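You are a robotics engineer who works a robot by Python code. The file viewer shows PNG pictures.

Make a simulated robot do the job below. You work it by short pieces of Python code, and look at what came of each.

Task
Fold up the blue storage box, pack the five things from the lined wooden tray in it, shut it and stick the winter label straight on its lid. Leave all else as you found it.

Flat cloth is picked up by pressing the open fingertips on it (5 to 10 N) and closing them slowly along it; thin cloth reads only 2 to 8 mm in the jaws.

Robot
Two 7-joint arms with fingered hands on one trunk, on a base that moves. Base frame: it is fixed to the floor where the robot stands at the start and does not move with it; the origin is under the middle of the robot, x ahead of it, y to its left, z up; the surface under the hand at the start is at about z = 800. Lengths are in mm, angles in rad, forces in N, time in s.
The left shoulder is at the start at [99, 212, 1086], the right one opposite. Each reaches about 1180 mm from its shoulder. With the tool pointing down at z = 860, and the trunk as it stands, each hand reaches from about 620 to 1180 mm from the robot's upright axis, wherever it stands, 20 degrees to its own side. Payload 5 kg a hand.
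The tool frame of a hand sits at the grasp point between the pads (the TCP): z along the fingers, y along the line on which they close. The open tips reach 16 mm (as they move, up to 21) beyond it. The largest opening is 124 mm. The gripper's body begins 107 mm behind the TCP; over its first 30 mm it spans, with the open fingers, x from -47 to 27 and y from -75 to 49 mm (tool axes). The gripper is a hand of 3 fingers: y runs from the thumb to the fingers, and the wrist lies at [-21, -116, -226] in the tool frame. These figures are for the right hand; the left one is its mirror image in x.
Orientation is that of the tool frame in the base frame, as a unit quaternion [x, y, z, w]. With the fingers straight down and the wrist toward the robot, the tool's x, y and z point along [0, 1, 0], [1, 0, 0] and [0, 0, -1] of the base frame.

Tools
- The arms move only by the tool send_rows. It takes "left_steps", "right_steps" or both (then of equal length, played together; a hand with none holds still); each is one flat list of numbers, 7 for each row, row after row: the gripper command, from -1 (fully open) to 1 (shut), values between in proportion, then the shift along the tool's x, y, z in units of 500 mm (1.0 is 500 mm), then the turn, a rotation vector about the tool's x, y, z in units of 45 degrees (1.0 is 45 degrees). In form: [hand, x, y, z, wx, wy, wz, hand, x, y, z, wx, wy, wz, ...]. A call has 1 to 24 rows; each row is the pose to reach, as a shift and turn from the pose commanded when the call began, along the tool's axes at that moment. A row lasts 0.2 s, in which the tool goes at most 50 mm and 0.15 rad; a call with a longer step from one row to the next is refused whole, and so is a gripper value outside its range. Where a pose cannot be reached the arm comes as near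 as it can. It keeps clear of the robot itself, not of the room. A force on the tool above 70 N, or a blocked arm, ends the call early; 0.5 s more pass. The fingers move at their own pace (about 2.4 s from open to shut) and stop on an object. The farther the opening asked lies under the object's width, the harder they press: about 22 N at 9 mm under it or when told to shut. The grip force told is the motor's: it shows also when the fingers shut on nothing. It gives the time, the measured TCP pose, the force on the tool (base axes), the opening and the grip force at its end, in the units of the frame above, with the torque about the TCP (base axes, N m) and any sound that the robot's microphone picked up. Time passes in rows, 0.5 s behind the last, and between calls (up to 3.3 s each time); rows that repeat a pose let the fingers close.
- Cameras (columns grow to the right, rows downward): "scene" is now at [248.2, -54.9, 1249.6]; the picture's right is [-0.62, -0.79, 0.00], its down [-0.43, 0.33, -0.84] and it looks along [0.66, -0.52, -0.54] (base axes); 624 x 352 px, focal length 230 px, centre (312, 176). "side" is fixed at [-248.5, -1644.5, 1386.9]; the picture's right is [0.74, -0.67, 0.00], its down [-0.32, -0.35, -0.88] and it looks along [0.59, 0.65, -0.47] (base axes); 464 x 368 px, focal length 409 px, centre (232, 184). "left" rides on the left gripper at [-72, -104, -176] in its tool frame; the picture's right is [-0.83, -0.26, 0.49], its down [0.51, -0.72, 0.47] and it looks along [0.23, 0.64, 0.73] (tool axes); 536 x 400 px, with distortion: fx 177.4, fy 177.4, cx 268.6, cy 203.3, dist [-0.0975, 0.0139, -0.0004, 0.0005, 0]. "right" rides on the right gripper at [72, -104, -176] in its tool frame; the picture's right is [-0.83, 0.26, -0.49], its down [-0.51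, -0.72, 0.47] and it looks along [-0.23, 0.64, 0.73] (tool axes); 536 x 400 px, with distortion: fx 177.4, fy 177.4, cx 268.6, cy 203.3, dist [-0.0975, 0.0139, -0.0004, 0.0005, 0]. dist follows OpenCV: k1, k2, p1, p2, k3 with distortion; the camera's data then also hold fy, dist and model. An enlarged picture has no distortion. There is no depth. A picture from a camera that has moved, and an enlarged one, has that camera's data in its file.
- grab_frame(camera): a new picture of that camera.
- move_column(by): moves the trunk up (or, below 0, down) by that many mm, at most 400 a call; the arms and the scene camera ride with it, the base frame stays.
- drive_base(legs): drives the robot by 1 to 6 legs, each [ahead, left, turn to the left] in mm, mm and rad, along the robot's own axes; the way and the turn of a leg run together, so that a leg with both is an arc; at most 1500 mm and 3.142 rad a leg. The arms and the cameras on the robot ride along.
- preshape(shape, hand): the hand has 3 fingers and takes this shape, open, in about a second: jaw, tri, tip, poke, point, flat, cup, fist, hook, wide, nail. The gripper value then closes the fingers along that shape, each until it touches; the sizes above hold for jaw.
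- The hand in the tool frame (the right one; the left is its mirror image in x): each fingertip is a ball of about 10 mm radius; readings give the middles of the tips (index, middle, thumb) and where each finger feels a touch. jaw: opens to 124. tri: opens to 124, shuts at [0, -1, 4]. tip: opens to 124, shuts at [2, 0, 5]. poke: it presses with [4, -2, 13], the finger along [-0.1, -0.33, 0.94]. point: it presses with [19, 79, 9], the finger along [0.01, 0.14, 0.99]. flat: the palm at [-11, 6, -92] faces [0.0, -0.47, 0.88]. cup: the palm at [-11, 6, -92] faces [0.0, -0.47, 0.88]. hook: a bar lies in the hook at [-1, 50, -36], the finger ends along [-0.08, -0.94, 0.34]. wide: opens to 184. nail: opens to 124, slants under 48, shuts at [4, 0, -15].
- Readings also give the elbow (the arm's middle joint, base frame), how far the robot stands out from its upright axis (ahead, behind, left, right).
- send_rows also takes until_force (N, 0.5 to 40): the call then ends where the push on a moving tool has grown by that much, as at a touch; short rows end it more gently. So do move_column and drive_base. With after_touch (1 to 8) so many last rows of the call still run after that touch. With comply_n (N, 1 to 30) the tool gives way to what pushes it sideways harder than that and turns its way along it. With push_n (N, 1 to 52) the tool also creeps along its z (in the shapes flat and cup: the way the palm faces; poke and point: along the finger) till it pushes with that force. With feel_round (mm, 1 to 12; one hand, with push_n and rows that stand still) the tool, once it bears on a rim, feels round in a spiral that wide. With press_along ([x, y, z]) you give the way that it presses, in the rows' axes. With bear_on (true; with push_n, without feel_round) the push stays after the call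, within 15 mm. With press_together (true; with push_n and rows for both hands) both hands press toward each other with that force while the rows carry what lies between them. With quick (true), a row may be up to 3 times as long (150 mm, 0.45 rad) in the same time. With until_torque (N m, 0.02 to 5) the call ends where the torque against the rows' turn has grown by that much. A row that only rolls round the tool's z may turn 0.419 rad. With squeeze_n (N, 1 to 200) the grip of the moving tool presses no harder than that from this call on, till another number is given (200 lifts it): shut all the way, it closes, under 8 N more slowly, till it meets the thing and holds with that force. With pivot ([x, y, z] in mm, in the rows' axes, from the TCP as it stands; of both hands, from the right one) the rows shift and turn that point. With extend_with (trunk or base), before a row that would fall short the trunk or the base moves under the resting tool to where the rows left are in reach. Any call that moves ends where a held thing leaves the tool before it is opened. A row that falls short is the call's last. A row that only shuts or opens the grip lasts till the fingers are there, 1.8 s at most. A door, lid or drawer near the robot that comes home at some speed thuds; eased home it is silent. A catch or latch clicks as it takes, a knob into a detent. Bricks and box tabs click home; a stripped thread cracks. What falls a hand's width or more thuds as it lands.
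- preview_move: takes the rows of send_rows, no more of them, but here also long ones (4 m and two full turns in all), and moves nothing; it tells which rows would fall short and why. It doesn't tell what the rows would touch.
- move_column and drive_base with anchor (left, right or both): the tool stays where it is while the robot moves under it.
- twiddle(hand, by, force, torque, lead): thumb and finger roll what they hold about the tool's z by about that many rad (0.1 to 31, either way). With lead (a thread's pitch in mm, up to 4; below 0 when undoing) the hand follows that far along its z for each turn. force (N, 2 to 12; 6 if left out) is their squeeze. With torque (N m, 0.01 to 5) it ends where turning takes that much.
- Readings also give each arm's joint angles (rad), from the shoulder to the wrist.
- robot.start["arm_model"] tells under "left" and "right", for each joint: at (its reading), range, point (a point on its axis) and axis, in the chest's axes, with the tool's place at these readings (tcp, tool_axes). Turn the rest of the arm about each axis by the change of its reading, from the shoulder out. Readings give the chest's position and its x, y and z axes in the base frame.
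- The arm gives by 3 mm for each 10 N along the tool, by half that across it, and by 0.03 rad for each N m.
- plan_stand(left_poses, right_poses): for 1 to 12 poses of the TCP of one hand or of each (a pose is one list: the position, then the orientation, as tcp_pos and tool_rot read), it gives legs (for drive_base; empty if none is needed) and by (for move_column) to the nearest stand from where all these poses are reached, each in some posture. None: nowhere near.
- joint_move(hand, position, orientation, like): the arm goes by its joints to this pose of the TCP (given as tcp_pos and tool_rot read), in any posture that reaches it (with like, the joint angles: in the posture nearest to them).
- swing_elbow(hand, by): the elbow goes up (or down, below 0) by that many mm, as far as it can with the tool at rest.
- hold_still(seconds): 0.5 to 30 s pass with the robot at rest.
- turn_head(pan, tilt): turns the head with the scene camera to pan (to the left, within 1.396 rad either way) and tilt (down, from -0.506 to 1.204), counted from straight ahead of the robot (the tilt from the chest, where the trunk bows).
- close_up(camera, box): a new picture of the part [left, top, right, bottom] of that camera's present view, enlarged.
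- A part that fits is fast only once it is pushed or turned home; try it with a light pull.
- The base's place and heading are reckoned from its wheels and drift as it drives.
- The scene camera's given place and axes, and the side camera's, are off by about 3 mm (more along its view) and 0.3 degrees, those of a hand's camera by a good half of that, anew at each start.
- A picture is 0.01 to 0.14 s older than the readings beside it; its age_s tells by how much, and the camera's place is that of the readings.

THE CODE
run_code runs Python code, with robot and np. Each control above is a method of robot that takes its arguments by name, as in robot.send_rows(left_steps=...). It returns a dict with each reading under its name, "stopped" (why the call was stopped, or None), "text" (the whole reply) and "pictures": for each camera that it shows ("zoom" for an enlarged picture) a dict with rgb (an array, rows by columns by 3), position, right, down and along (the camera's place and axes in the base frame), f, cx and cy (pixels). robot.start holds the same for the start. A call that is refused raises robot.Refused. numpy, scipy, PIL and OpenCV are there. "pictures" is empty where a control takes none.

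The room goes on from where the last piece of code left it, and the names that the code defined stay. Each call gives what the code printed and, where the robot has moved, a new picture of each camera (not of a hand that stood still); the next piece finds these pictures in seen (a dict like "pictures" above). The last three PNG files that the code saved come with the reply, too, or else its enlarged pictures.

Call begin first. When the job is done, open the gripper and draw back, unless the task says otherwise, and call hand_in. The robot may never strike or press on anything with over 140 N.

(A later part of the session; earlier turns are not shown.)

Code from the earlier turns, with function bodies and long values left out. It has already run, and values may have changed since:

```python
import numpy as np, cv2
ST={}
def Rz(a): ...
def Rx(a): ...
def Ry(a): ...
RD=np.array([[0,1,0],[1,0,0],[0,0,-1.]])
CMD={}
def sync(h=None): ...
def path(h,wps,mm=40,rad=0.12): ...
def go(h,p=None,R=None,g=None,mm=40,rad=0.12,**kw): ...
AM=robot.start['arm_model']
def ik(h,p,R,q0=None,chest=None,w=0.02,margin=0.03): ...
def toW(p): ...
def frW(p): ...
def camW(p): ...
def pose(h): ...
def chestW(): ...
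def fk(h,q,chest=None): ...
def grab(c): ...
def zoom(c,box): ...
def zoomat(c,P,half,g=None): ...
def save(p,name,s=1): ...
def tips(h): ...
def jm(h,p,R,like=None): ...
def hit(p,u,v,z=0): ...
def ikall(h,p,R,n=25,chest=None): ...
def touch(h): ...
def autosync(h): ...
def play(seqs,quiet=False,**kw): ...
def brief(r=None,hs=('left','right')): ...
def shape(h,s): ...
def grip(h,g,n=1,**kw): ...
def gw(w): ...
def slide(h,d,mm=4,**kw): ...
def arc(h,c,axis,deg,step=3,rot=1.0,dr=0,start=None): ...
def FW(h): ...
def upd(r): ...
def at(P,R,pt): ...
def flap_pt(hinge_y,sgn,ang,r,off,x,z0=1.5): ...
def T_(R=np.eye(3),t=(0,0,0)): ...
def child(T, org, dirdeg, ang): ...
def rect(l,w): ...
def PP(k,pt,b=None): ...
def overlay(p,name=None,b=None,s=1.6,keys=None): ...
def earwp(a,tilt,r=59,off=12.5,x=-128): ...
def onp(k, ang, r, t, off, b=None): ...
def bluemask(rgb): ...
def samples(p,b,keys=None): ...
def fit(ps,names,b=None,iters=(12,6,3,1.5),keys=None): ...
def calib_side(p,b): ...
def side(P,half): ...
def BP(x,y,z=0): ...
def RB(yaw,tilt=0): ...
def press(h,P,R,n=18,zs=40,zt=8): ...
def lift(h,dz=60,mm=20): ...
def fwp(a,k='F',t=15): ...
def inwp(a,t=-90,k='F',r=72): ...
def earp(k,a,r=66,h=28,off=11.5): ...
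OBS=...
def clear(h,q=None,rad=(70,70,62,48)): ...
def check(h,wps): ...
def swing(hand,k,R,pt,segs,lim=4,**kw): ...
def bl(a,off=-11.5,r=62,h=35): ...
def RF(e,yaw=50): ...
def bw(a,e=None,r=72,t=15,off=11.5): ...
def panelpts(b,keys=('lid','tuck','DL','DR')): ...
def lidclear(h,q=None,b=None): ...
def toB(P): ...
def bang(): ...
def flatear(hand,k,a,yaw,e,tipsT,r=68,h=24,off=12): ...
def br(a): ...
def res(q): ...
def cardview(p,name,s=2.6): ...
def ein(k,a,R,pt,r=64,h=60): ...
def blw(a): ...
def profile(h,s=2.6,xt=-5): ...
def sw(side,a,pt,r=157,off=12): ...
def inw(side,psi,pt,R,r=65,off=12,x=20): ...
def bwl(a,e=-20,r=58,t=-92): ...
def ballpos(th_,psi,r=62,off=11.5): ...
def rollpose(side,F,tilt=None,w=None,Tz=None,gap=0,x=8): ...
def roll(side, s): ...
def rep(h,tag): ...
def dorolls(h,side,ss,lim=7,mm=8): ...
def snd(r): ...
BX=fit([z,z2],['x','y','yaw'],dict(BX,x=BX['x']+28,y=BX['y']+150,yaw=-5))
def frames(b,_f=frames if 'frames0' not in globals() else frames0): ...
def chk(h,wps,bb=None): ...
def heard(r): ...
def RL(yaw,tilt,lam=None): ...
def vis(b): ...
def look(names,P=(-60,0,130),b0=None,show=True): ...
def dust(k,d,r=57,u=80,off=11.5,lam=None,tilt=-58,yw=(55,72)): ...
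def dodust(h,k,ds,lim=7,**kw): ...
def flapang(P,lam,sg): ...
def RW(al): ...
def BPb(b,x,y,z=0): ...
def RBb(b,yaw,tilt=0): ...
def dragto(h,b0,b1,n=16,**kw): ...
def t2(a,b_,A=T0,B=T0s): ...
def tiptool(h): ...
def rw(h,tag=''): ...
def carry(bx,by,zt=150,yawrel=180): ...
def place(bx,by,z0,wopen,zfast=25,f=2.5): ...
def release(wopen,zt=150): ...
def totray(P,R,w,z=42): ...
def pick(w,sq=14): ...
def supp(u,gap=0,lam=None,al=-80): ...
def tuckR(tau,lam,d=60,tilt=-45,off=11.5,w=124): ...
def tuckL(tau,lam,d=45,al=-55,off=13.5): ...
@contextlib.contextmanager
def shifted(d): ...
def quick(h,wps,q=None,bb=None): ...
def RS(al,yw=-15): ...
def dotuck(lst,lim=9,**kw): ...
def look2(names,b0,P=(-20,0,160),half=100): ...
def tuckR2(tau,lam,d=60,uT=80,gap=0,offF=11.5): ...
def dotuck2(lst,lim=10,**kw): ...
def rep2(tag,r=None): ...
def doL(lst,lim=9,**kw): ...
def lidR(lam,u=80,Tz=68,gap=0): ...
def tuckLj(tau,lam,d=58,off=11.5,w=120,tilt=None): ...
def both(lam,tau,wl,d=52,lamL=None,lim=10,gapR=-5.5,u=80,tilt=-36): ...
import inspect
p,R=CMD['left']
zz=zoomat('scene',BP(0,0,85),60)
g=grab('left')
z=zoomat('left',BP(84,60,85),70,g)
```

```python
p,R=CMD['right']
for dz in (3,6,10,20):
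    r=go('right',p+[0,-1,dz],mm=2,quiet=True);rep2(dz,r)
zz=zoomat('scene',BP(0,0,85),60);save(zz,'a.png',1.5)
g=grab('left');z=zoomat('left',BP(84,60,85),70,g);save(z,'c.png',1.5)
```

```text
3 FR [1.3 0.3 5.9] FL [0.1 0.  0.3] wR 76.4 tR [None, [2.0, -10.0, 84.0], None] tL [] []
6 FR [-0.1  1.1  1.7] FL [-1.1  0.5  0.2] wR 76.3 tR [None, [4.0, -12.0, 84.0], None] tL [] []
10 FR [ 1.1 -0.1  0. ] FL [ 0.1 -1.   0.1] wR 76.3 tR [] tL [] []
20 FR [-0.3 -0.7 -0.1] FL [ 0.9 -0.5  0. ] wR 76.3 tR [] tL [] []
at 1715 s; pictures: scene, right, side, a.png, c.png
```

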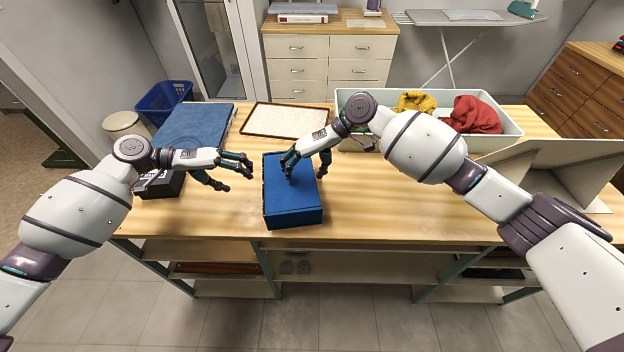

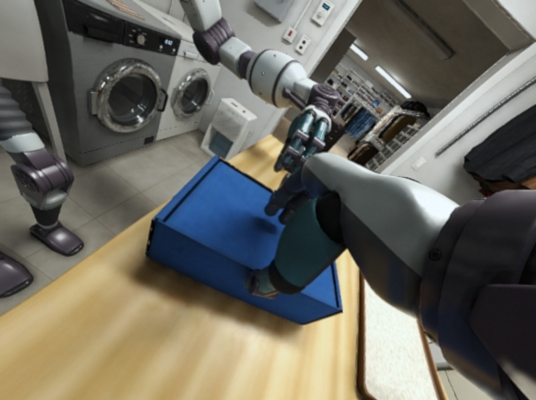

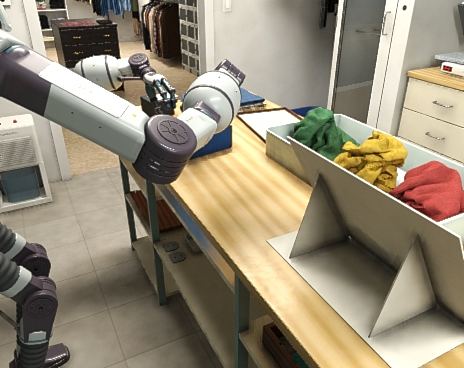

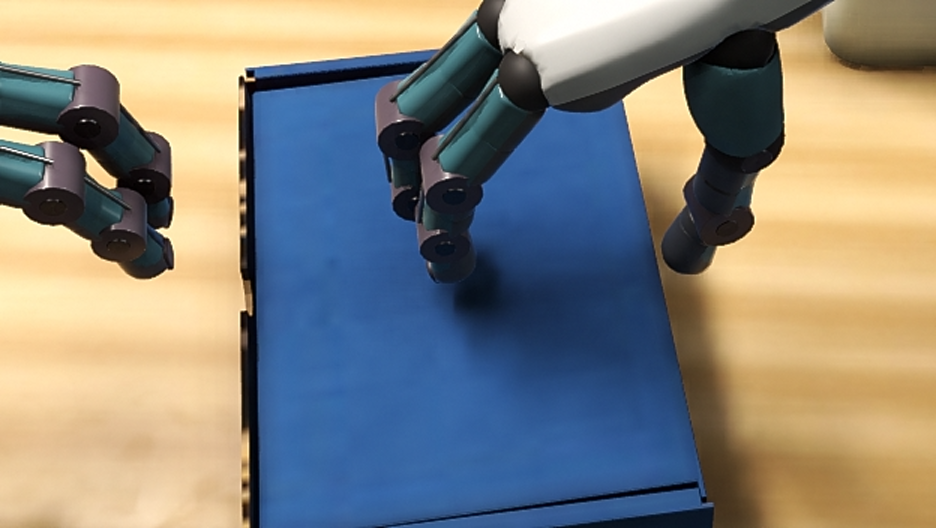

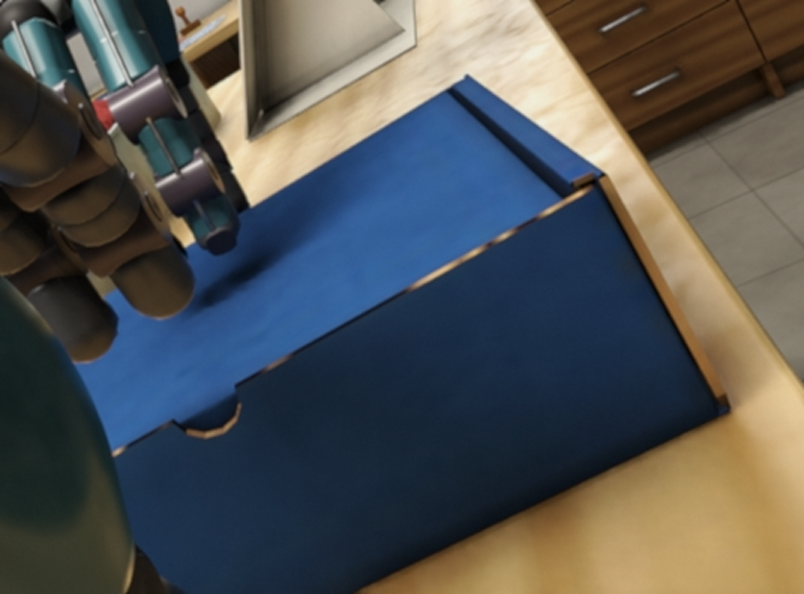

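```python
print(OBS)
print(pose('left'),pose('right'))
pR,RR_=CMD['right'];pL,RL_=CMD['left']
chk('right',[(pR+[0,-40,120],RR_)]);chk('left',[(pL+[0,0,140],RL_)])
```

```text
{'stand': ([-50, -790, 0], [140, -365, 268]), 'bin': ([230, -700, 0], [560, 75, 170]), 'table': ([-140, -900, -50], [640, 760, 0]), 'disp': ([30, 610, 0], [160, 760, 80])}
(array([ 10.93984033, 397.15403799, 110.5       ]), array([[ 0.99298981,  0.09839079,  0.06550178],
       [ 0.11818749, -0.8184373 , -0.56230962],
       [-0.00171699,  0.56610921, -0.82432846]])) (array([ 35.87229329, 194.35348871, 103.5       ]), array([[-0.9926694 , -0.11618704, -0.03328702],
       [-0.12066451,  0.96843484,  0.21811474],
       [ 0.0068942 ,  0.2205324 , -0.97535529]]))
[ 35. 155. 223.] err 0 {'stand': 119, 'bin': 219, 'table': 239, 'disp': 628} {'upper': 425, 'fore': 218, 'wrist': 242, 'palm': 87, 'cam': 220} [ 1.44  0.64 -0.94  1.69  1.82 -1.3  -0.86]
[ 11. 398. 249.] err 0 {'stand': 887, 'bin': 551, 'table': 231, 'disp': 211} {'upper': 447, 'fore': 278, 'wrist': 302, 'palm': 146, 'cam': 279} [ 0.9   0.92 -0.33  1.81  2.08 -1.2  -1.01]
at 1715 s; pictures: none, as the robot has not moved
```

```python
go('right',pR+[0,-40,120],mm=25);go('left',pL+[0,0,140],mm=25)
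BX.update(lid=91,tuck=88)
b=look2(['x','y','yaw','lid'],BX,P=(0,0,60),half=70);print(b)
z=zoomat('scene',[110,670,70],45);save(z,'b.png',1.6)
zs=side([110,670,70],30);save(zs,'c.png',1.6)
```

```text
R [ 35.5 157.  224.1] F [-0.3  0.3  0.9] w 76.3 gf 0.0 touch None
L [  9.1 397.6 251.8] F [-0.6  0.7 -0.3] w 76.5 gf 0.1 touch None
{'x': 33.6, 'y': 246.5, 'yaw': 96.7, 'lid': 91.0} inliers 0.81
{'x': 33.62636678059969, 'y': 241.01846035057366, 'yaw': 96.70499382568825, 'z': 1.8, 'F': 89, 'B': 92, 'FL': 90, 'FR': 90, 'BL': 90, 'BR': 89, 'L': 90, 'L1': 90, 'L2': 90, 'R': 90, 'R1': 90, 'R2': 90, 'lid': 91.0, 'DL': 97, 'DR': 95, 'tuck': 88}
at 1718 s; pictures: scene, right, left, side, a.png, b.png, c.png
```

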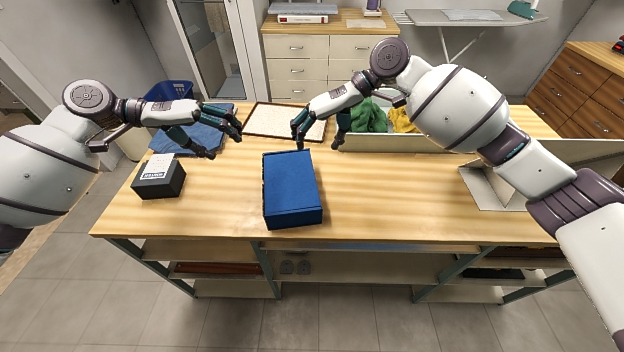

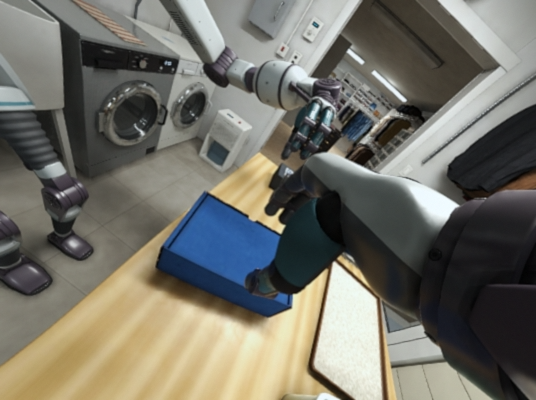

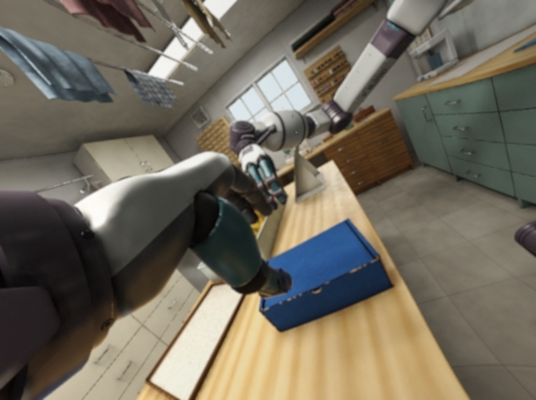

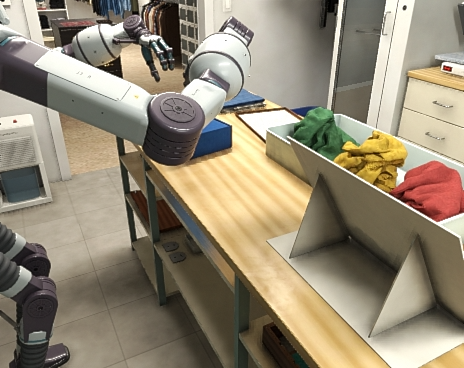

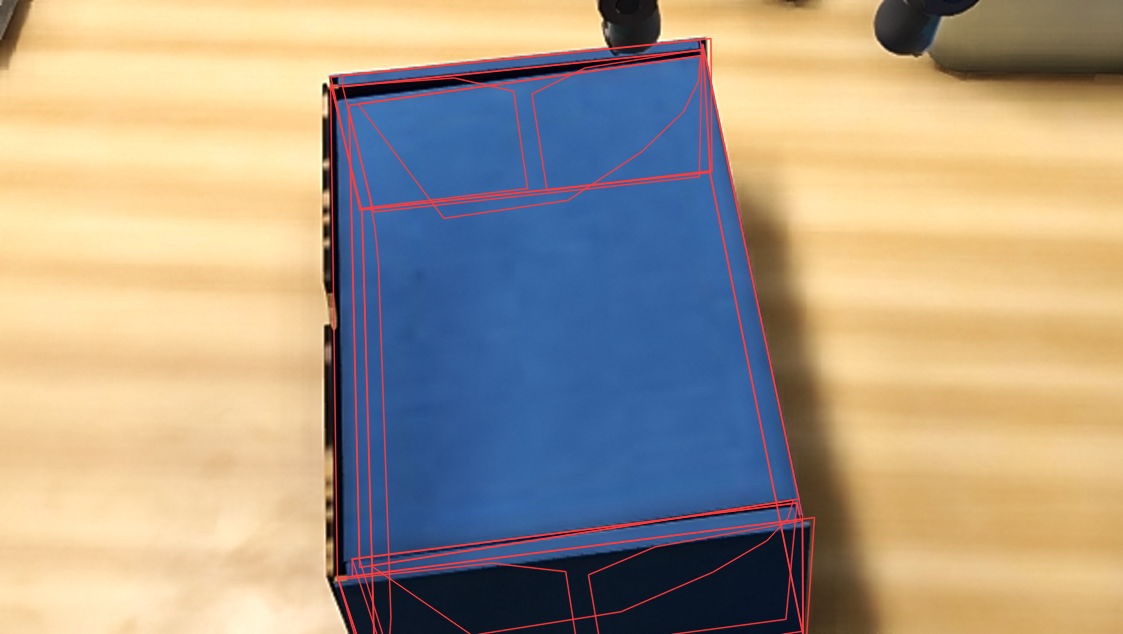

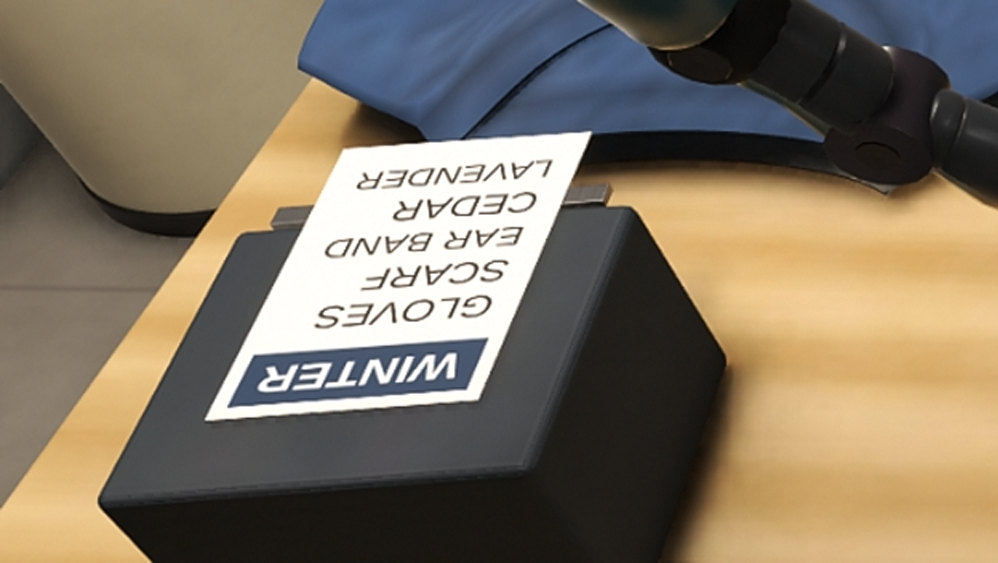

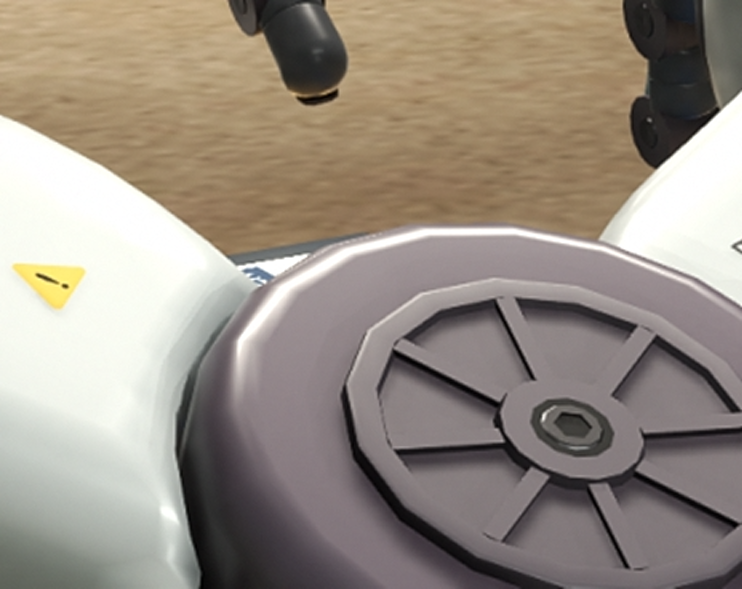

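```python
am=robot.start['arm_model']['left']
print(am.keys() if isinstance(am,dict) else type(am))
try:
    for j in am['joints']: print(j)
except Exception as e: print(am)
print(ST['left_joint angles'],ST['right_joint angles'])
# label corners from the scene zoom for several heights
pts=np.array([[206,421],[481,400],[592,131],[343,149]])/1.6
for zz_ in (60,70,80):
    C_=np.array([hit(z,u,v,zz_) for u,v in pts]);print(zz_,C_[:,:2].round(1).tolist(),[round(np.linalg.norm(C_[i]-C_[(i+1)%4]),1) for i in range(4)])
for zz_ in (60,65,70,75,80): print(zz_,hit(z,636/1.6,208/1.6,zz_).round(1))
print(hit(z,727/1.6,358/1.6,0))
zlab=z
```

```text
dict_keys(['at', 'range', 'point', 'axis', 'slides', 'tcp', 'tool_axes'])
{'at': [2.02214, 0.45902, -0.96744, 2.08427, 0.96342, -2.0101, 1.25611], 'range': [[-1.15192, 2.96706], [-0.40143, 2.56563], [-2.56563, 2.56563], [0.03491, 2.51327], [-2.86234, 2.86234], [-2.00713, 2.00713], [-3.00197, 3.00197]], 'point': [[20.0, 127.9, 0.0], [20.0, 211.7, 0.0], [135.8, 275.3, 56.1], [408.8, 397.2, 211.1], [389.5, 276.4, 290.4], [291.6, 17.9, 407.9], [344.3, 17.9, 392.0]], 'axis': [[0.0, -1.0, 0.0], [-0.4361, 0.0, 0.8999], [-0.8067, -0.443, -0.391], [0.5854, -0.5086, -0.6314], [0.3258, 0.8607, -0.3913], [-0.2755, -0.3095, -0.9101], [-0.9571, -0.0001, 0.2898]], 'slides': [False, False, False, False, False, False, False], 'tcp': [518.2, -3.4, 294.2], 'tool_axes': [[-0.0001, 1.0, 0.0], [0.8074, 0.0001, 0.59], [0.59, 0.0001, -0.8074]]}
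[0.899, 0.922, -0.328, 1.812, 2.089, -1.19, -1.018] [1.443, 0.635, -0.944, 1.677, 1.824, -1.307, -0.864]
60 [[64.6, 743.4], [70.3, 664.9], [187.9, 674.1], [181.8, 752.4]] [np.float64(78.6), np.float64(117.9), np.float64(78.6), np.float64(117.6)]
70 [[55.7, 733.8], [61.4, 656.7], [176.9, 665.7], [170.9, 742.7]] [np.float64(77.3), np.float64(115.9), np.float64(77.2), np.float64(115.6)]
80 [[46.9, 724.3], [52.5, 648.6], [166.0, 657.4], [160.1, 733.0]] [np.float64(75.9), np.float64(113.9), np.float64(75.9), np.float64(113.5)]
60 [151.1 647.   60. ]
65 [145.9 643.1  65. ]
70 [140.8 639.2  70. ]
75 [135.6 635.2  75. ]
80 [130.4 631.3  80. ]
[140.09558852 638.92017108   0.        ]
at 1718 s; pictures: none, as the robot has not moved
```

```python
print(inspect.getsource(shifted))
BX.update(x=b['x'],y=b['y'],yaw=b['yaw'])
Rp=Rz(4.4)@RD@Rx(50);Rq=Rz(BX['yaw'])@RD@Rx(50)
wl=[(np.array([200,700,200.]),Rp),(np.array([160,698,76.]),Rp),(np.array([140,698,200.]),Rp),(np.array([80,550,250.]),Rz(50)@RD@Rx(50)),(BP(45,20,220),Rq),(BP(45,20,105),Rq)]
rng=np.random.default_rng(0)
lo,hi=np.array(AM['left']['range']).T
for d in ([0,0,0],[100,150,0],[150,200,0],[100,250,0]):
    ch=shifted(np.array(d,float));print('shift',d)
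    sols=[]
    for t in range(14):
        q0=np.array(ST['left_joint angles']) if t==0 else np.r_[np.array(ST['left_joint angles'])[:4],rng.uniform(lo[4:],hi[4:])]
        qs=[];e=0
        for p_,R_ in wl:
            q0,ep,er=ik('left',p_,R_,q0,ch);qs.append(q0);e=max(e,ep+300*er)
        if e<2: sols.append((np.abs(np.diff(qs,axis=0)).max(),t,qs))
    sols.sort(key=lambda s:s[0])
    for s in sols[:2]:
        print(' ',round(s[0],2),s[1]);print(np.round(s[2],2));print([fk('left',q,ch)[2][3].round().tolist() for q in s[2]])
```

```text
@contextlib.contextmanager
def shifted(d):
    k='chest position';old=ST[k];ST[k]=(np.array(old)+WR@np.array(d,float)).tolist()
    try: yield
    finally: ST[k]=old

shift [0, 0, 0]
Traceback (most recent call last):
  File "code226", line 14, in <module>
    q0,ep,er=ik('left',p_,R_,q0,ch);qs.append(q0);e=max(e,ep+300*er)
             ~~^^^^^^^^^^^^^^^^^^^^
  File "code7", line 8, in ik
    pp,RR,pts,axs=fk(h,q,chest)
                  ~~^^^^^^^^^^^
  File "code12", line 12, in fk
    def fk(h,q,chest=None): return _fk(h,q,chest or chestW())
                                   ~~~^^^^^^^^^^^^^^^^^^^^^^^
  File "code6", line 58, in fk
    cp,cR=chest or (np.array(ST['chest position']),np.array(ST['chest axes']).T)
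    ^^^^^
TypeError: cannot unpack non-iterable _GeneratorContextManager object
at 1718 s; pictures: none, as the robot has not moved
```

```python
for d in ([0,0,0],[100,150,0],[150,200,0],[100,250,0]):
  with shifted(d):
    print('shift',d)
    sols=[]
    for t in range(14):
        q0=np.array(ST['left_joint angles']) if t==0 else np.r_[np.array(ST['left_joint angles'])[:4],rng.uniform(lo[4:],hi[4:])]
        qs=[];e=0
        for p_,R_ in wl:
            q0,ep,er=ik('left',p_,R_,q0);qs.append(q0);e=max(e,ep+300*er)
        if e<2: sols.append((np.abs(np.diff(qs,axis=0)).max(),t,qs))
    sols.sort(key=lambda s:s[0])
    for s in sols[:2]:
        print(' ',round(s[0],2),s[1]);print(np.round(s[2],2));print([fk('left',q)[2][3].round().tolist() for q in s[2]])
```

```text
shift [0, 0, 0]
shift [100, 150, 0]
  1.38 10
[[ 1.58  0.78 -0.98  1.25 -1.83  1.96 -2.65]
 [ 1.4   0.82 -1.    1.33 -1.86  1.8  -2.63]
 [ 1.5   0.89 -0.94  1.47 -1.76  1.97 -2.54]
 [ 1.39  0.92 -0.79  1.87 -1.59  1.91 -1.39]
 [ 1.37  0.54 -0.97  2.2  -1.88  1.83 -0.  ]
 [ 1.22  0.58 -1.06  2.14 -2.07  1.68 -0.1 ]]
[[-121.0, 861.0, 363.0], [-160.0, 878.0, 311.0], [-163.0, 901.0, 353.0], [-187.0, 913.0, 334.0], [-105.0, 767.0, 257.0], [-150.0, 783.0, 210.0]]
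  1.38 5
[[ 1.57  0.77 -0.95  1.25 -1.85  1.98 -2.65]
 [ 1.38  0.82 -0.97  1.33 -1.88  1.81 -2.63]
 [ 1.49  0.88 -0.92  1.47 -1.77  1.98 -2.54]
 [ 1.39  0.92 -0.8   1.87 -1.59  1.9  -1.39]
 [ 1.37  0.54 -0.97  2.2  -1.88  1.83 -0.  ]
 [ 1.22  0.58 -1.07  2.14 -2.07  1.68 -0.1 ]]
[[-120.0, 859.0, 358.0], [-161.0, 876.0, 306.0], [-163.0, 900.0, 350.0], [-187.0, 913.0, 334.0], [-105.0, 768.0, 258.0], [-149.0, 784.0, 210.0]]
shift [150, 200, 0]
  1.38 12
[[ 1.52  0.82 -0.96  1.47 -1.77  1.97 -2.47]
 [ 1.34  0.86 -0.99  1.54 -1.83  1.8  -2.46]
 [ 1.44  0.92 -0.92  1.67 -1.71  1.97 -2.37]
 [ 1.38  0.91 -0.82  2.02 -1.56  1.88 -1.22]
 [ 1.38  0.44 -1.05  2.26 -1.91  1.85  0.16]
 [ 1.24  0.5  -1.16  2.2  -2.11  1.7   0.05]]
[[-91.0, 927.0, 349.0], [-131.0, 942.0, 302.0], [-129.0, 961.0, 343.0], [-136.0, 960.0, 327.0], [-37.0, 772.0, 251.0], [-83.0, 796.0, 201.0]]
shift [100, 250, 0]
  1.25 7
[[ 2.37  0.59 -2.42  1.31 -0.92  1.3  -2.62]
 [ 2.24  0.6  -2.46  1.39 -0.99  1.11 -2.57]
 [ 2.45  0.66 -2.46  1.53 -0.96  1.23 -2.52]
 [ 2.67  0.62 -2.54  1.89 -0.84  0.95 -1.55]
 [ 2.79 -0.02 -2.51  2.08 -0.7   0.35 -0.3 ]
 [ 2.54 -0.02 -2.53  2.03 -1.33  0.3   0.22]]
[[-74.0, 889.0, 616.0], [-64.0, 896.0, 565.0], [-104.0, 922.0, 639.0], [-136.0, 907.0, 718.0], [-126.0, 617.0, 813.0], [-54.0, 612.0, 714.0]]
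  1.3 10
[[ 1.59  0.68 -1.01  1.31 -1.81  1.97 -2.48]
 [ 1.42  0.72 -1.03  1.39 -1.86  1.81 -2.47]
 [ 1.51  0.78 -0.97  1.53 -1.75  1.98 -2.37]
 [ 1.43  0.75 -0.84  1.89 -1.63  1.92 -1.22]
 [ 1.4   0.32 -1.04  2.08 -1.96  1.86  0.08]
 [ 1.27  0.37 -1.14  2.03 -2.13  1.71 -0.02]]
[[-94.0, 923.0, 354.0], [-132.0, 940.0, 299.0], [-129.0, 960.0, 341.0], [-135.0, 954.0, 314.0], [-70.0, 768.0, 247.0], [-110.0, 790.0, 198.0]]
at 1718 s; pictures: none, as the robot has not moved
```

```python
def margin(q): return np.minimum(q-lo,hi-q).min()
import time
for d in ([150,150,0],[150,250,0]):
  with shifted(d):
    for t_,ph in [(50,0),(50,30),(50,-30),(40,0),(60,45),(60,-45)]:
        Rp=Rz(4.4)@RD@Rx(t_)@Ry(ph);Rq=Rz(BX['yaw'])@RD@Rx(t_)@Ry(ph)
        out={}
        for nm,(p_,R_) in {'pick':(np.array([160,698,76.]),Rp),'up':(np.array([140,698,170.]),Rp),'put':(BP(45,20,110),Rq)}.items():
            best={}
            for t in range(16):
                q0=np.r_[rng.uniform(1,2.4),rng.uniform(.3,1),rng.uniform(-2.2,-.6),1.6,rng.uniform(lo[4:],hi[4:])]
                q,ep,er=ik('left',p_,R_,q0)
                if ep+300*er<2:
                    k=int(np.sign(q[5]))
                    if k not in best or margin(q)>margin(best[k]): best[k]=q
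            print(d,t_,ph,nm,{k:(round(margin(v),2),v.round(1).tolist(),int(fk('left',v)[2][3][2])) for k,v in best.items()})
```

```text
[150, 150, 0] 50 0 pick {-1: (np.float64(0.48), [1.7, 1.0, -1.6, 1.5, 1.6, -1.5, 0.6], 413), 1: (np.float64(0.46), [2.1, 0.9, -2.1, 1.5, -1.3, 1.3, -2.5], 491)}
[150, 150, 0] 50 0 up {1: (np.float64(0.49), [2.1, 1.0, -1.9, 1.6, -1.4, 1.5, -2.5], 504), -1: (np.float64(0.39), [1.9, 1.1, -1.6, 1.6, 1.7, -1.6, 0.7], 460)}
[150, 150, 0] 50 0 put {1: (np.float64(0.25), [1.7, 0.7, -1.6, 2.3, -1.9, 1.3, 0.2], 369), -1: (np.float64(0.05), [0.9, 0.4, -0.8, 2.3, 0.9, -2.0, 3.0], 110)}
[150, 150, 0] 50 30 pick {-1: (np.float64(0.22), [1.7, 0.9, -1.5, 1.6, 1.2, -1.8, 0.5], 387), 1: (np.float64(0.04), [1.0, -0.3, 0.5, 1.6, 2.1, 2.0, 2.2], 126)}
[150, 150, 0] 50 30 up {1: (np.float64(0.26), [2.3, 0.8, -2.3, 1.7, -1.5, 1.5, -2.6], 589), -1: (np.float64(0.26), [2.0, 0.9, -1.9, 1.7, 1.4, -1.7, 0.5], 495)}
[150, 150, 0] 50 30 put {1: (np.float64(0.54), [1.7, 0.6, -1.6, 2.0, -1.4, 1.4, -0.5], 384), -1: (np.float64(0.12), [1.2, 0.5, -0.9, 2.0, 1.4, -1.9, 2.7], 188)}
[150, 150, 0] 50 -30 pick {1: (np.float64(0.58), [1.3, 1.1, -1.0, 1.5, -1.4, 1.4, -2.4], 341), -1: (np.float64(0.78), [1.8, 1.1, -1.8, 1.5, 2.0, -1.2, 0.7], 440)}
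[150, 150, 0] 50 -30 up {1: (np.float64(0.63), [1.7, 1.2, -1.5, 1.6, -1.2, 1.4, -2.3], 438), -1: (np.float64(0.71), [2.0, 1.2, -1.8, 1.6, 2.0, -1.3, 0.8], 474)}
[150, 150, 0] 50 -30 put {-1: (np.float64(0.12), [1.8, 0.5, -1.9, 2.4, 0.7, -1.5, -2.2], 405), 1: (np.float64(0.12), [1.2, 0.5, -1.3, 2.4, -2.6, 1.8, 0.5], 200)}
[150, 150, 0] 40 0 pick {-1: (np.float64(0.68), [1.9, 1.1, -1.8, 1.7, 1.5, -1.3, 0.7], 450), 1: (np.float64(0.05), [2.4, 0.9, -2.5, 1.7, -1.3, 1.0, -2.5], 579)}
[150, 150, 0] 40 0 up {-1: (np.float64(0.62), [2.1, 1.1, -1.9, 1.8, 1.6, -1.4, 0.7], 512), 1: (np.float64(0.35), [1.6, 1.1, -1.2, 1.8, -1.7, 1.7, -2.4], 403)}
[150, 150, 0] 40 0 put {-1: (np.float64(0.12), [1.9, 0.6, -1.8, 2.2, 1.3, -1.3, -2.9], 449), 1: (np.float64(0.3), [1.5, 0.6, -1.4, 2.2, -2.0, 1.7, 0.1], 287)}
[150, 150, 0] 60 45 pick {-1: (np.float64(0.36), [2.0, 0.7, -2.1, 1.5, 1.5, -1.6, 0.3], 486), 1: (np.float64(0.18), [1.9, 0.7, -1.9, 1.5, -1.8, 1.8, -2.8], 434)}
[150, 150, 0] 60 45 up {-1: (np.float64(0.28), [2.2, 0.7, -2.2, 1.6, 1.5, -1.7, 0.4], 545), 1: (np.float64(0.22), [2.2, 0.7, -2.2, 1.6, -1.6, 1.7, -2.8], 556)}
[150, 150, 0] 60 45 put {1: (np.float64(0.63), [1.7, 0.6, -1.6, 1.8, -1.2, 1.4, -0.9], 370), -1: (np.float64(0.25), [2.2, 0.4, -2.3, 1.8, 2.5, -0.9, 1.9], 568)}
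[150, 150, 0] 60 -45 pick {1: (np.float64(0.63), [1.3, 1.1, -1.1, 1.4, -1.2, 1.4, -2.3], 348), -1: (np.float64(0.68), [1.7, 1.1, -1.7, 1.4, 2.2, -1.2, 0.8], 412)}
[150, 150, 0] 60 -45 up {1: (np.float64(0.57), [1.4, 1.2, -1.2, 1.5, -1.1, 1.4, -2.2], 393), -1: (np.float64(0.67), [1.7, 1.2, -1.6, 1.6, 2.2, -1.3, 0.9], 439)}
[150, 150, 0] 60 -45 put {-1: (np.float64(0.09), [1.5, 0.5, -1.7, 2.4, 0.3, -1.7, -2.1], 263), 1: (np.float64(0.09), [0.2, -0.1, -0.6, 2.4, 2.8, 1.7, -0.4], 8)}
[150, 250, 0] 50 0 pick {1: (np.float64(0.58), [1.9, 0.9, -1.8, 1.6, -1.5, 1.4, -2.4], 443), -1: (np.float64(0.57), [1.9, 0.9, -1.8, 1.6, 1.7, -1.4, 0.8], 439)}
[150, 250, 0] 50 0 up {-1: (np.float64(0.51), [2.1, 0.9, -1.9, 1.7, 1.8, -1.5, 0.8], 499), 1: (np.float64(0.53), [2.1, 0.9, -1.9, 1.7, -1.4, 1.5, -2.3], 509)}
[150, 250, 0] 50 0 put {-1: (np.float64(0.3), [2.3, 0.2, -2.3, 2.1, 1.4, -0.7, -2.7], 627), 1: (np.float64(0.37), [1.6, 0.5, -1.6, 2.1, -2.0, 1.4, 0.3], 333)}
[150, 250, 0] 50 30 pick {-1: (np.float64(0.42), [2.0, 0.7, -2.0, 1.6, 1.5, -1.6, 0.7], 474), 1: (np.float64(0.35), [1.9, 0.7, -1.9, 1.6, -1.7, 1.7, -2.5], 449)}
[150, 250, 0] 50 30 up {-1: (np.float64(0.31), [2.3, 0.6, -2.3, 1.7, 1.7, -1.5, 0.7], 593), 1: (np.float64(0.19), [2.4, 0.6, -2.4, 1.7, -1.4, 1.4, -2.5], 623)}
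[150, 250, 0] 50 30 put {-1: (np.float64(0.31), [1.9, 0.4, -1.8, 1.9, 1.9, -1.2, 2.7], 447), 1: (np.float64(0.55), [1.6, 0.4, -1.5, 1.9, -1.5, 1.5, -0.4], 327)}
[150, 250, 0] 50 -30 pick {1: (np.float64(0.74), [1.5, 1.0, -1.4, 1.6, -1.4, 1.3, -2.2], 374), -1: (np.float64(0.79), [1.6, 1.1, -1.5, 1.6, 1.8, -1.2, 0.9], 392)}
[150, 250, 0] 50 -30 up {-1: (np.float64(0.75), [2.0, 1.1, -1.8, 1.7, 2.0, -1.2, 1.0], 478), 1: (np.float64(0.67), [2.1, 1.1, -1.9, 1.7, -1.1, 1.2, -2.2], 491)}
[150, 250, 0] 50 -30 put {1: (np.float64(0.27), [1.6, 0.3, -1.7, 2.2, -2.4, 1.7, 0.9], 313), -1: (np.float64(0.27), [2.3, 0.0, -2.2, 2.2, 1.0, -1.1, -1.8], 611)}
[150, 250, 0] 40 0 pick {-1: (np.float64(0.71), [1.9, 0.9, -1.9, 1.7, 1.5, -1.3, 0.9], 460), 1: (np.float64(0.45), [2.1, 0.9, -2.1, 1.7, -1.5, 1.2, -2.3], 511)}
[150, 250, 0] 40 0 up {1: (np.float64(0.62), [2.2, 1.0, -1.9, 1.8, -1.5, 1.4, -2.2], 523), -1: (np.float64(0.58), [2.0, 1.0, -1.8, 1.8, 1.6, -1.4, 0.9], 496)}
[150, 250, 0] 40 0 put {1: (np.float64(0.44), [2.0, 0.3, -1.9, 2.1, -1.7, 1.3, 0.4], 473), -1: (np.float64(0.2), [1.9, 0.3, -1.8, 2.1, 1.4, -1.3, -2.8], 440)}
[150, 250, 0] 60 45 pick {-1: (np.float64(0.26), [1.9, 0.6, -2.0, 1.5, 1.5, -1.7, 0.4], 454), 1: (np.float64(0.16), [2.2, 0.4, -2.4, 1.5, -1.4, 1.5, -2.7], 545)}
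[150, 250, 0] 60 45 up {-1: (np.float64(0.15), [2.1, 0.6, -2.0, 1.6, 1.5, -1.9, 0.5], 505)}
[150, 250, 0] 60 45 put {-1: (np.float64(0.64), [1.7, 0.4, -1.6, 1.7, 1.9, -1.4, 2.3], 350), 1: (np.float64(0.68), [1.7, 0.4, -1.6, 1.7, -1.2, 1.3, -0.8], 365)}
[150, 250, 0] 60 -45 pick {1: (np.float64(0.8), [1.7, 1.1, -1.6, 1.5, -1.0, 1.1, -2.2], 401), -1: (np.float64(0.75), [1.4, 1.1, -1.3, 1.5, 2.0, -1.3, 1.0], 349)}
[150, 250, 0] 60 -45 up {-1: (np.float64(0.75), [1.8, 1.2, -1.6, 1.7, 2.1, -1.2, 1.1], 438), 1: (np.float64(0.82), [1.8, 1.2, -1.7, 1.7, -1.0, 1.2, -2.1], 449)}
[150, 250, 0] 60 -45 put {-1: (np.float64(0.25), [1.8, 0.2, -2.0, 2.3, 0.6, -1.6, -1.7], 393), 1: (np.float64(0.25), [1.8, 0.2, -2.0, 2.3, -2.6, 1.6, 1.4], 389)}
at 1718 s; pictures: none, as the robot has not moved
```

```python
upd(robot.turn_head(pan=1.2,tilt=1.15));g1=grab('scene');save(g1,'a.png',1.6)
upd(robot.turn_head(pan=1.1,tilt=0.45));g2=grab('scene');save(g2,'b.png',1.6)
print({k:v for k,v in ST.items() if 'base' in k or 'stand' in k or 'out' in k or 'chest' in k or 'col' in k or 'trunk' in k})
```

```text
{'trunk travel left (down, up)': [-474.0, 90.0], 'stands out': [790.0, 260.0, 680.0, 568.0], 'chest position': [-66.9, -433.8, 1291.4], 'chest axes': [[0.8943, -0.2131, -0.3934], [0.2318, 0.9728, 0.0], [0.3827, -0.0912, 0.9194]], "right joints allow a turn about the tool's z of": [3.491, -2.443], "left joints allow a turn about the tool's z of": [2.269, -3.491], 'left hand out of reach, approached as far as the arm can': 'row 2 (row 2: the arm is stretched; short by 9.0 mm and 0.0 rad)'}
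at 1722 s; pictures: scene, side, a.png, b.png
```

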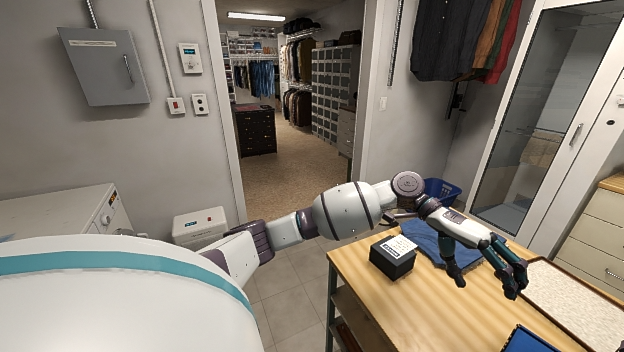

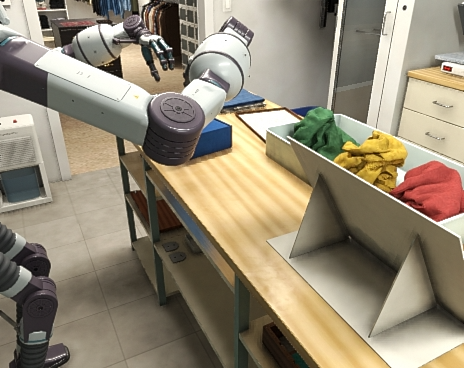

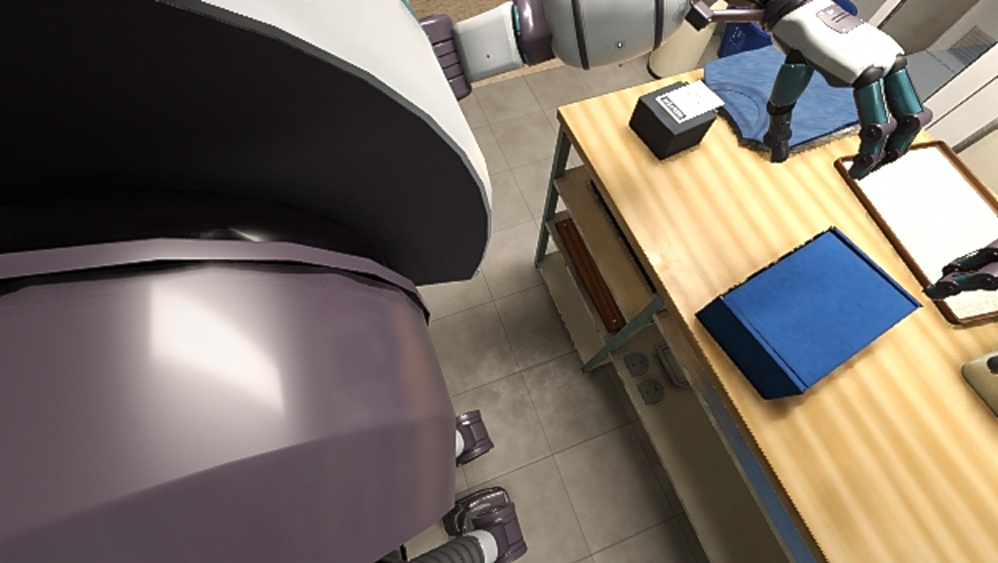

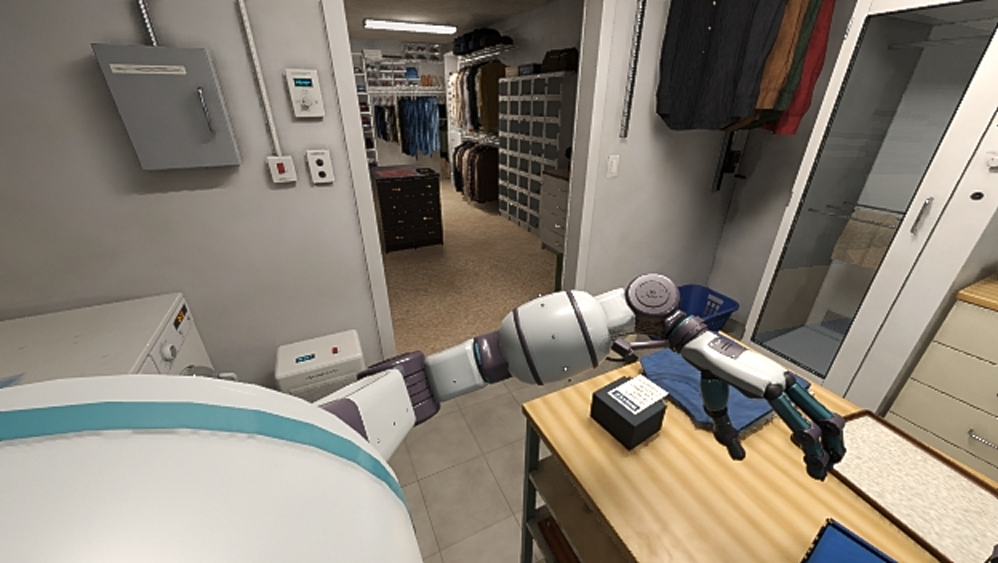

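```python
upd(robot.turn_head(pan=0.0,tilt=0.85))
r=upd(robot.drive_base(legs=[[130,0,0],[0,250,0]]));print(r['text'][:900])
sync('left');sync('right')
print(pose('left')[0],pose('right')[0],toW(ST['chest position']))
b=look2(['x','y','yaw'],BX,P=(0,0,60),half=80);print(b)
z2=zoomat('scene',[120,680,70],45);save(z2,'b.png',1.6)
```

```text
time_s: 1727.1
left_tcp_pos: [752.0, -148.5, 1050.9]
left_tool_rot: [0.954, -0.038, -0.011, 0.296]
left_ft_force: [0.0, 0.0, 0.2]
left_torque: [0.01, -0.01, 0.04]
left_grip_width: 76.5
left_grip_force: 0.1
left_shape: jaw
left_fingertips: [[-9.1, 47.2, 4.8], [16.1, 48.3, 5.1], [-0.5, -48.1, 4.3]]
left_joint angles: [0.897, 0.92, -0.328, 1.812, 2.089, -1.19, -1.019]
left_elbow: [436.5, 304.8, 1035.4]
right_tcp_pos: [729.7, -391.6, 1024.1]
right_tool_rot: [0.04, 0.993, 0.111, 0.001]
right_ft_force: [0.2, -1.0, 0.7]
right_torque: [0.03, -0.04, 0.03]
right_grip_width: 76.3
right_grip_force: 0.0
right_shape: jaw
right_fingertips: [[7.9, 47.9, 5.0], [-16.3, 46.9, 4.2], [-0.4, -49.0, 4.7]]
right_joint angles: [1.443, 0.635, -0.944, 1.677, 1.824, -1.307, -0.866]
right_elbow: [369.3, -772.8, 1097.2]
trunk travel left (down, up): [-473.0, 90.0]
robot x, y, heading: [74.3, -214.8, -0.241]
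stands ou
[147.90714119 639.83277314 250.9       ] [174.52116514 397.16717251 224.1       ] [-458.47064534  439.72322814  491.1       ]
{'x': 33.2, 'y': 244.6, 'yaw': 96.5} inliers 0.93
{'x': 33.18651945144353, 'y': 239.073950815554, 'yaw': 96.54800827815463, 'z': 1.8, 'F': 89, 'B': 92, 'FL': 90, 'FR': 90, 'BL': 90, 'BR': 89, 'L': 90, 'L1': 90, 'L2': 90, 'R': 90, 'R1': 90, 'R2': 90, 'lid': 91, 'DL': 97, 'DR': 95, 'tuck': 88}
at 1727 s; pictures: scene, right, left, side, a.png, b.png
```

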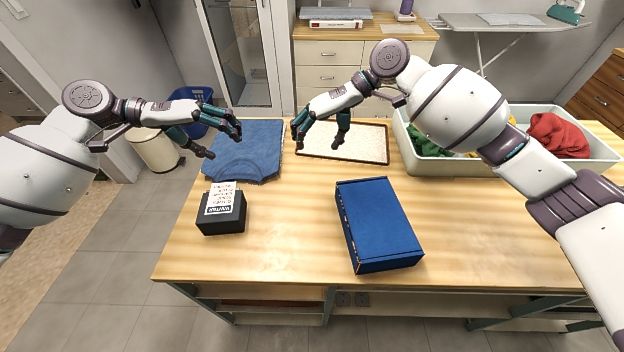

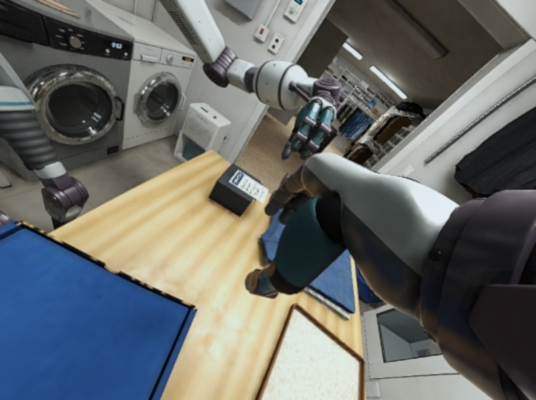

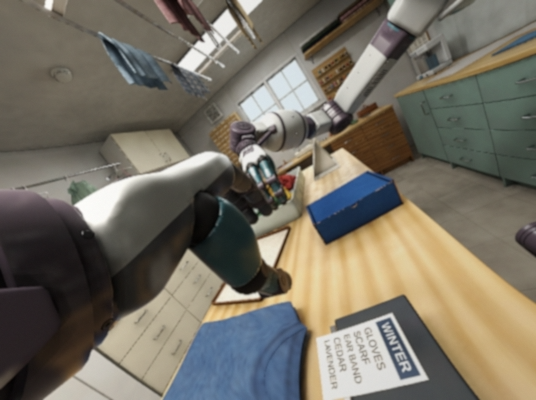

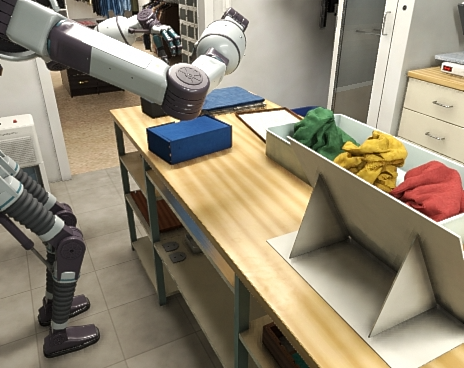

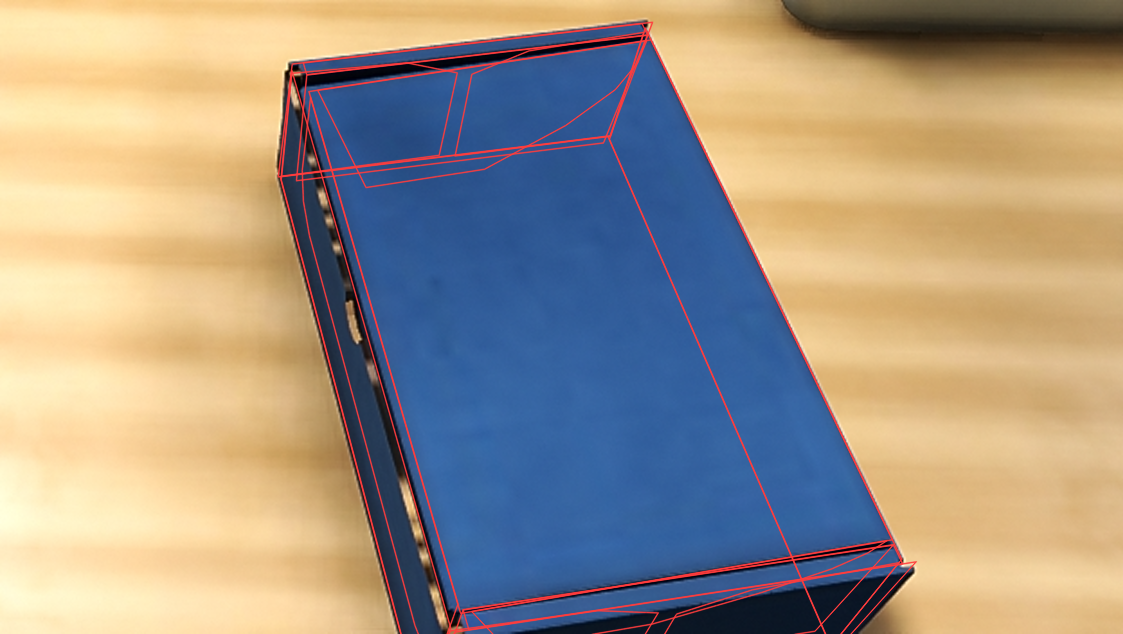

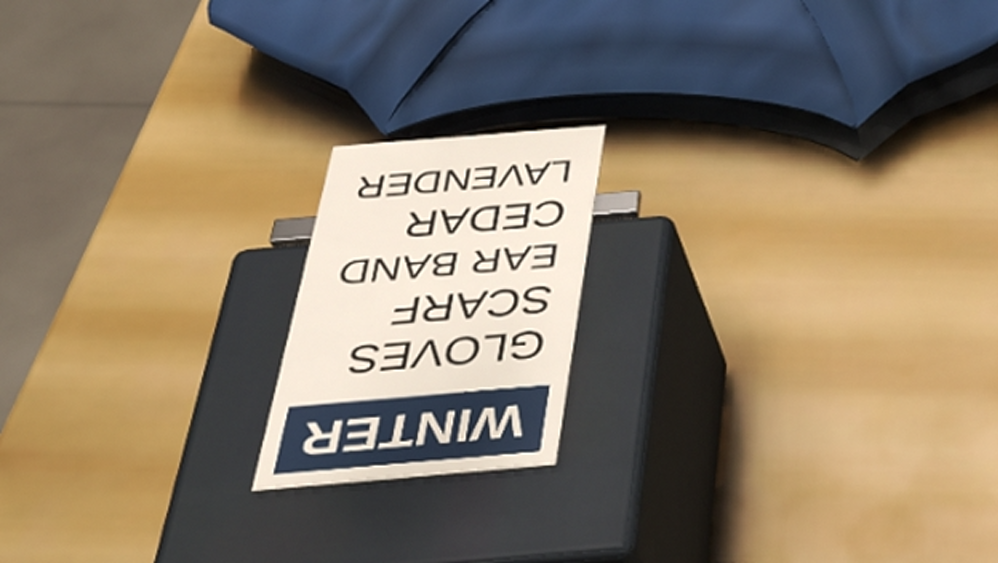

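```python
BX.update(x=b['x'],y=b['y'],yaw=b['yaw'])
zl=zoomat('left',[125,695,70],75);save(zl,'a.png',1.8)
zr=zoomat('right',[135,695,60],35);save(zr,'b.png',1.8)
pts2=np.array([[251,491],[556,465],[606,125],[334,146]])/1.6
for zz_ in (70,72):
    C_=np.array([hit(z2,u,v,zz_) for u,v in pts2]);print(zz_,C_[:,:2].round(1).tolist(),[round(np.linalg.norm(C_[i]-C_[(i+1)%4]),1) for i in range(4)])
print('bar',hit(z2,638/1.6,191/1.6,70).round(1),hit(z2,274/1.6,219/1.6,70).round(1),'shirt',hit(z2,862/1.6,160/1.6,0).round(),hit(z2,390/1.6,135/1.6,25).round(),hit(z2,630/1.6,130/1.6,0).round(),[hit(z2,858/1.6,126/1.6,h_).round() for h_ in (20,30,40)])
```

```text
70 [[54.7, 729.9], [59.9, 652.8], [175.3, 660.9], [170.1, 737.6]] [np.float64(77.3), np.float64(115.7), np.float64(76.9), np.float64(115.6)]
72 [[53.4, 728.9], [58.6, 652.1], [173.6, 660.1], [168.4, 736.5]] [np.float64(77.0), np.float64(115.3), np.float64(76.7), np.float64(115.2)]
bar [150.5 647.4  70. ] [143.9 747.7  70. ] shirt [217. 604.   0.] [212. 745.  25.] [232. 681.   0.] [array([215., 601.,  20.]), array([206., 599.,  30.]), array([198., 596.,  40.])]
at 1727 s; pictures: a.png, b.png
```

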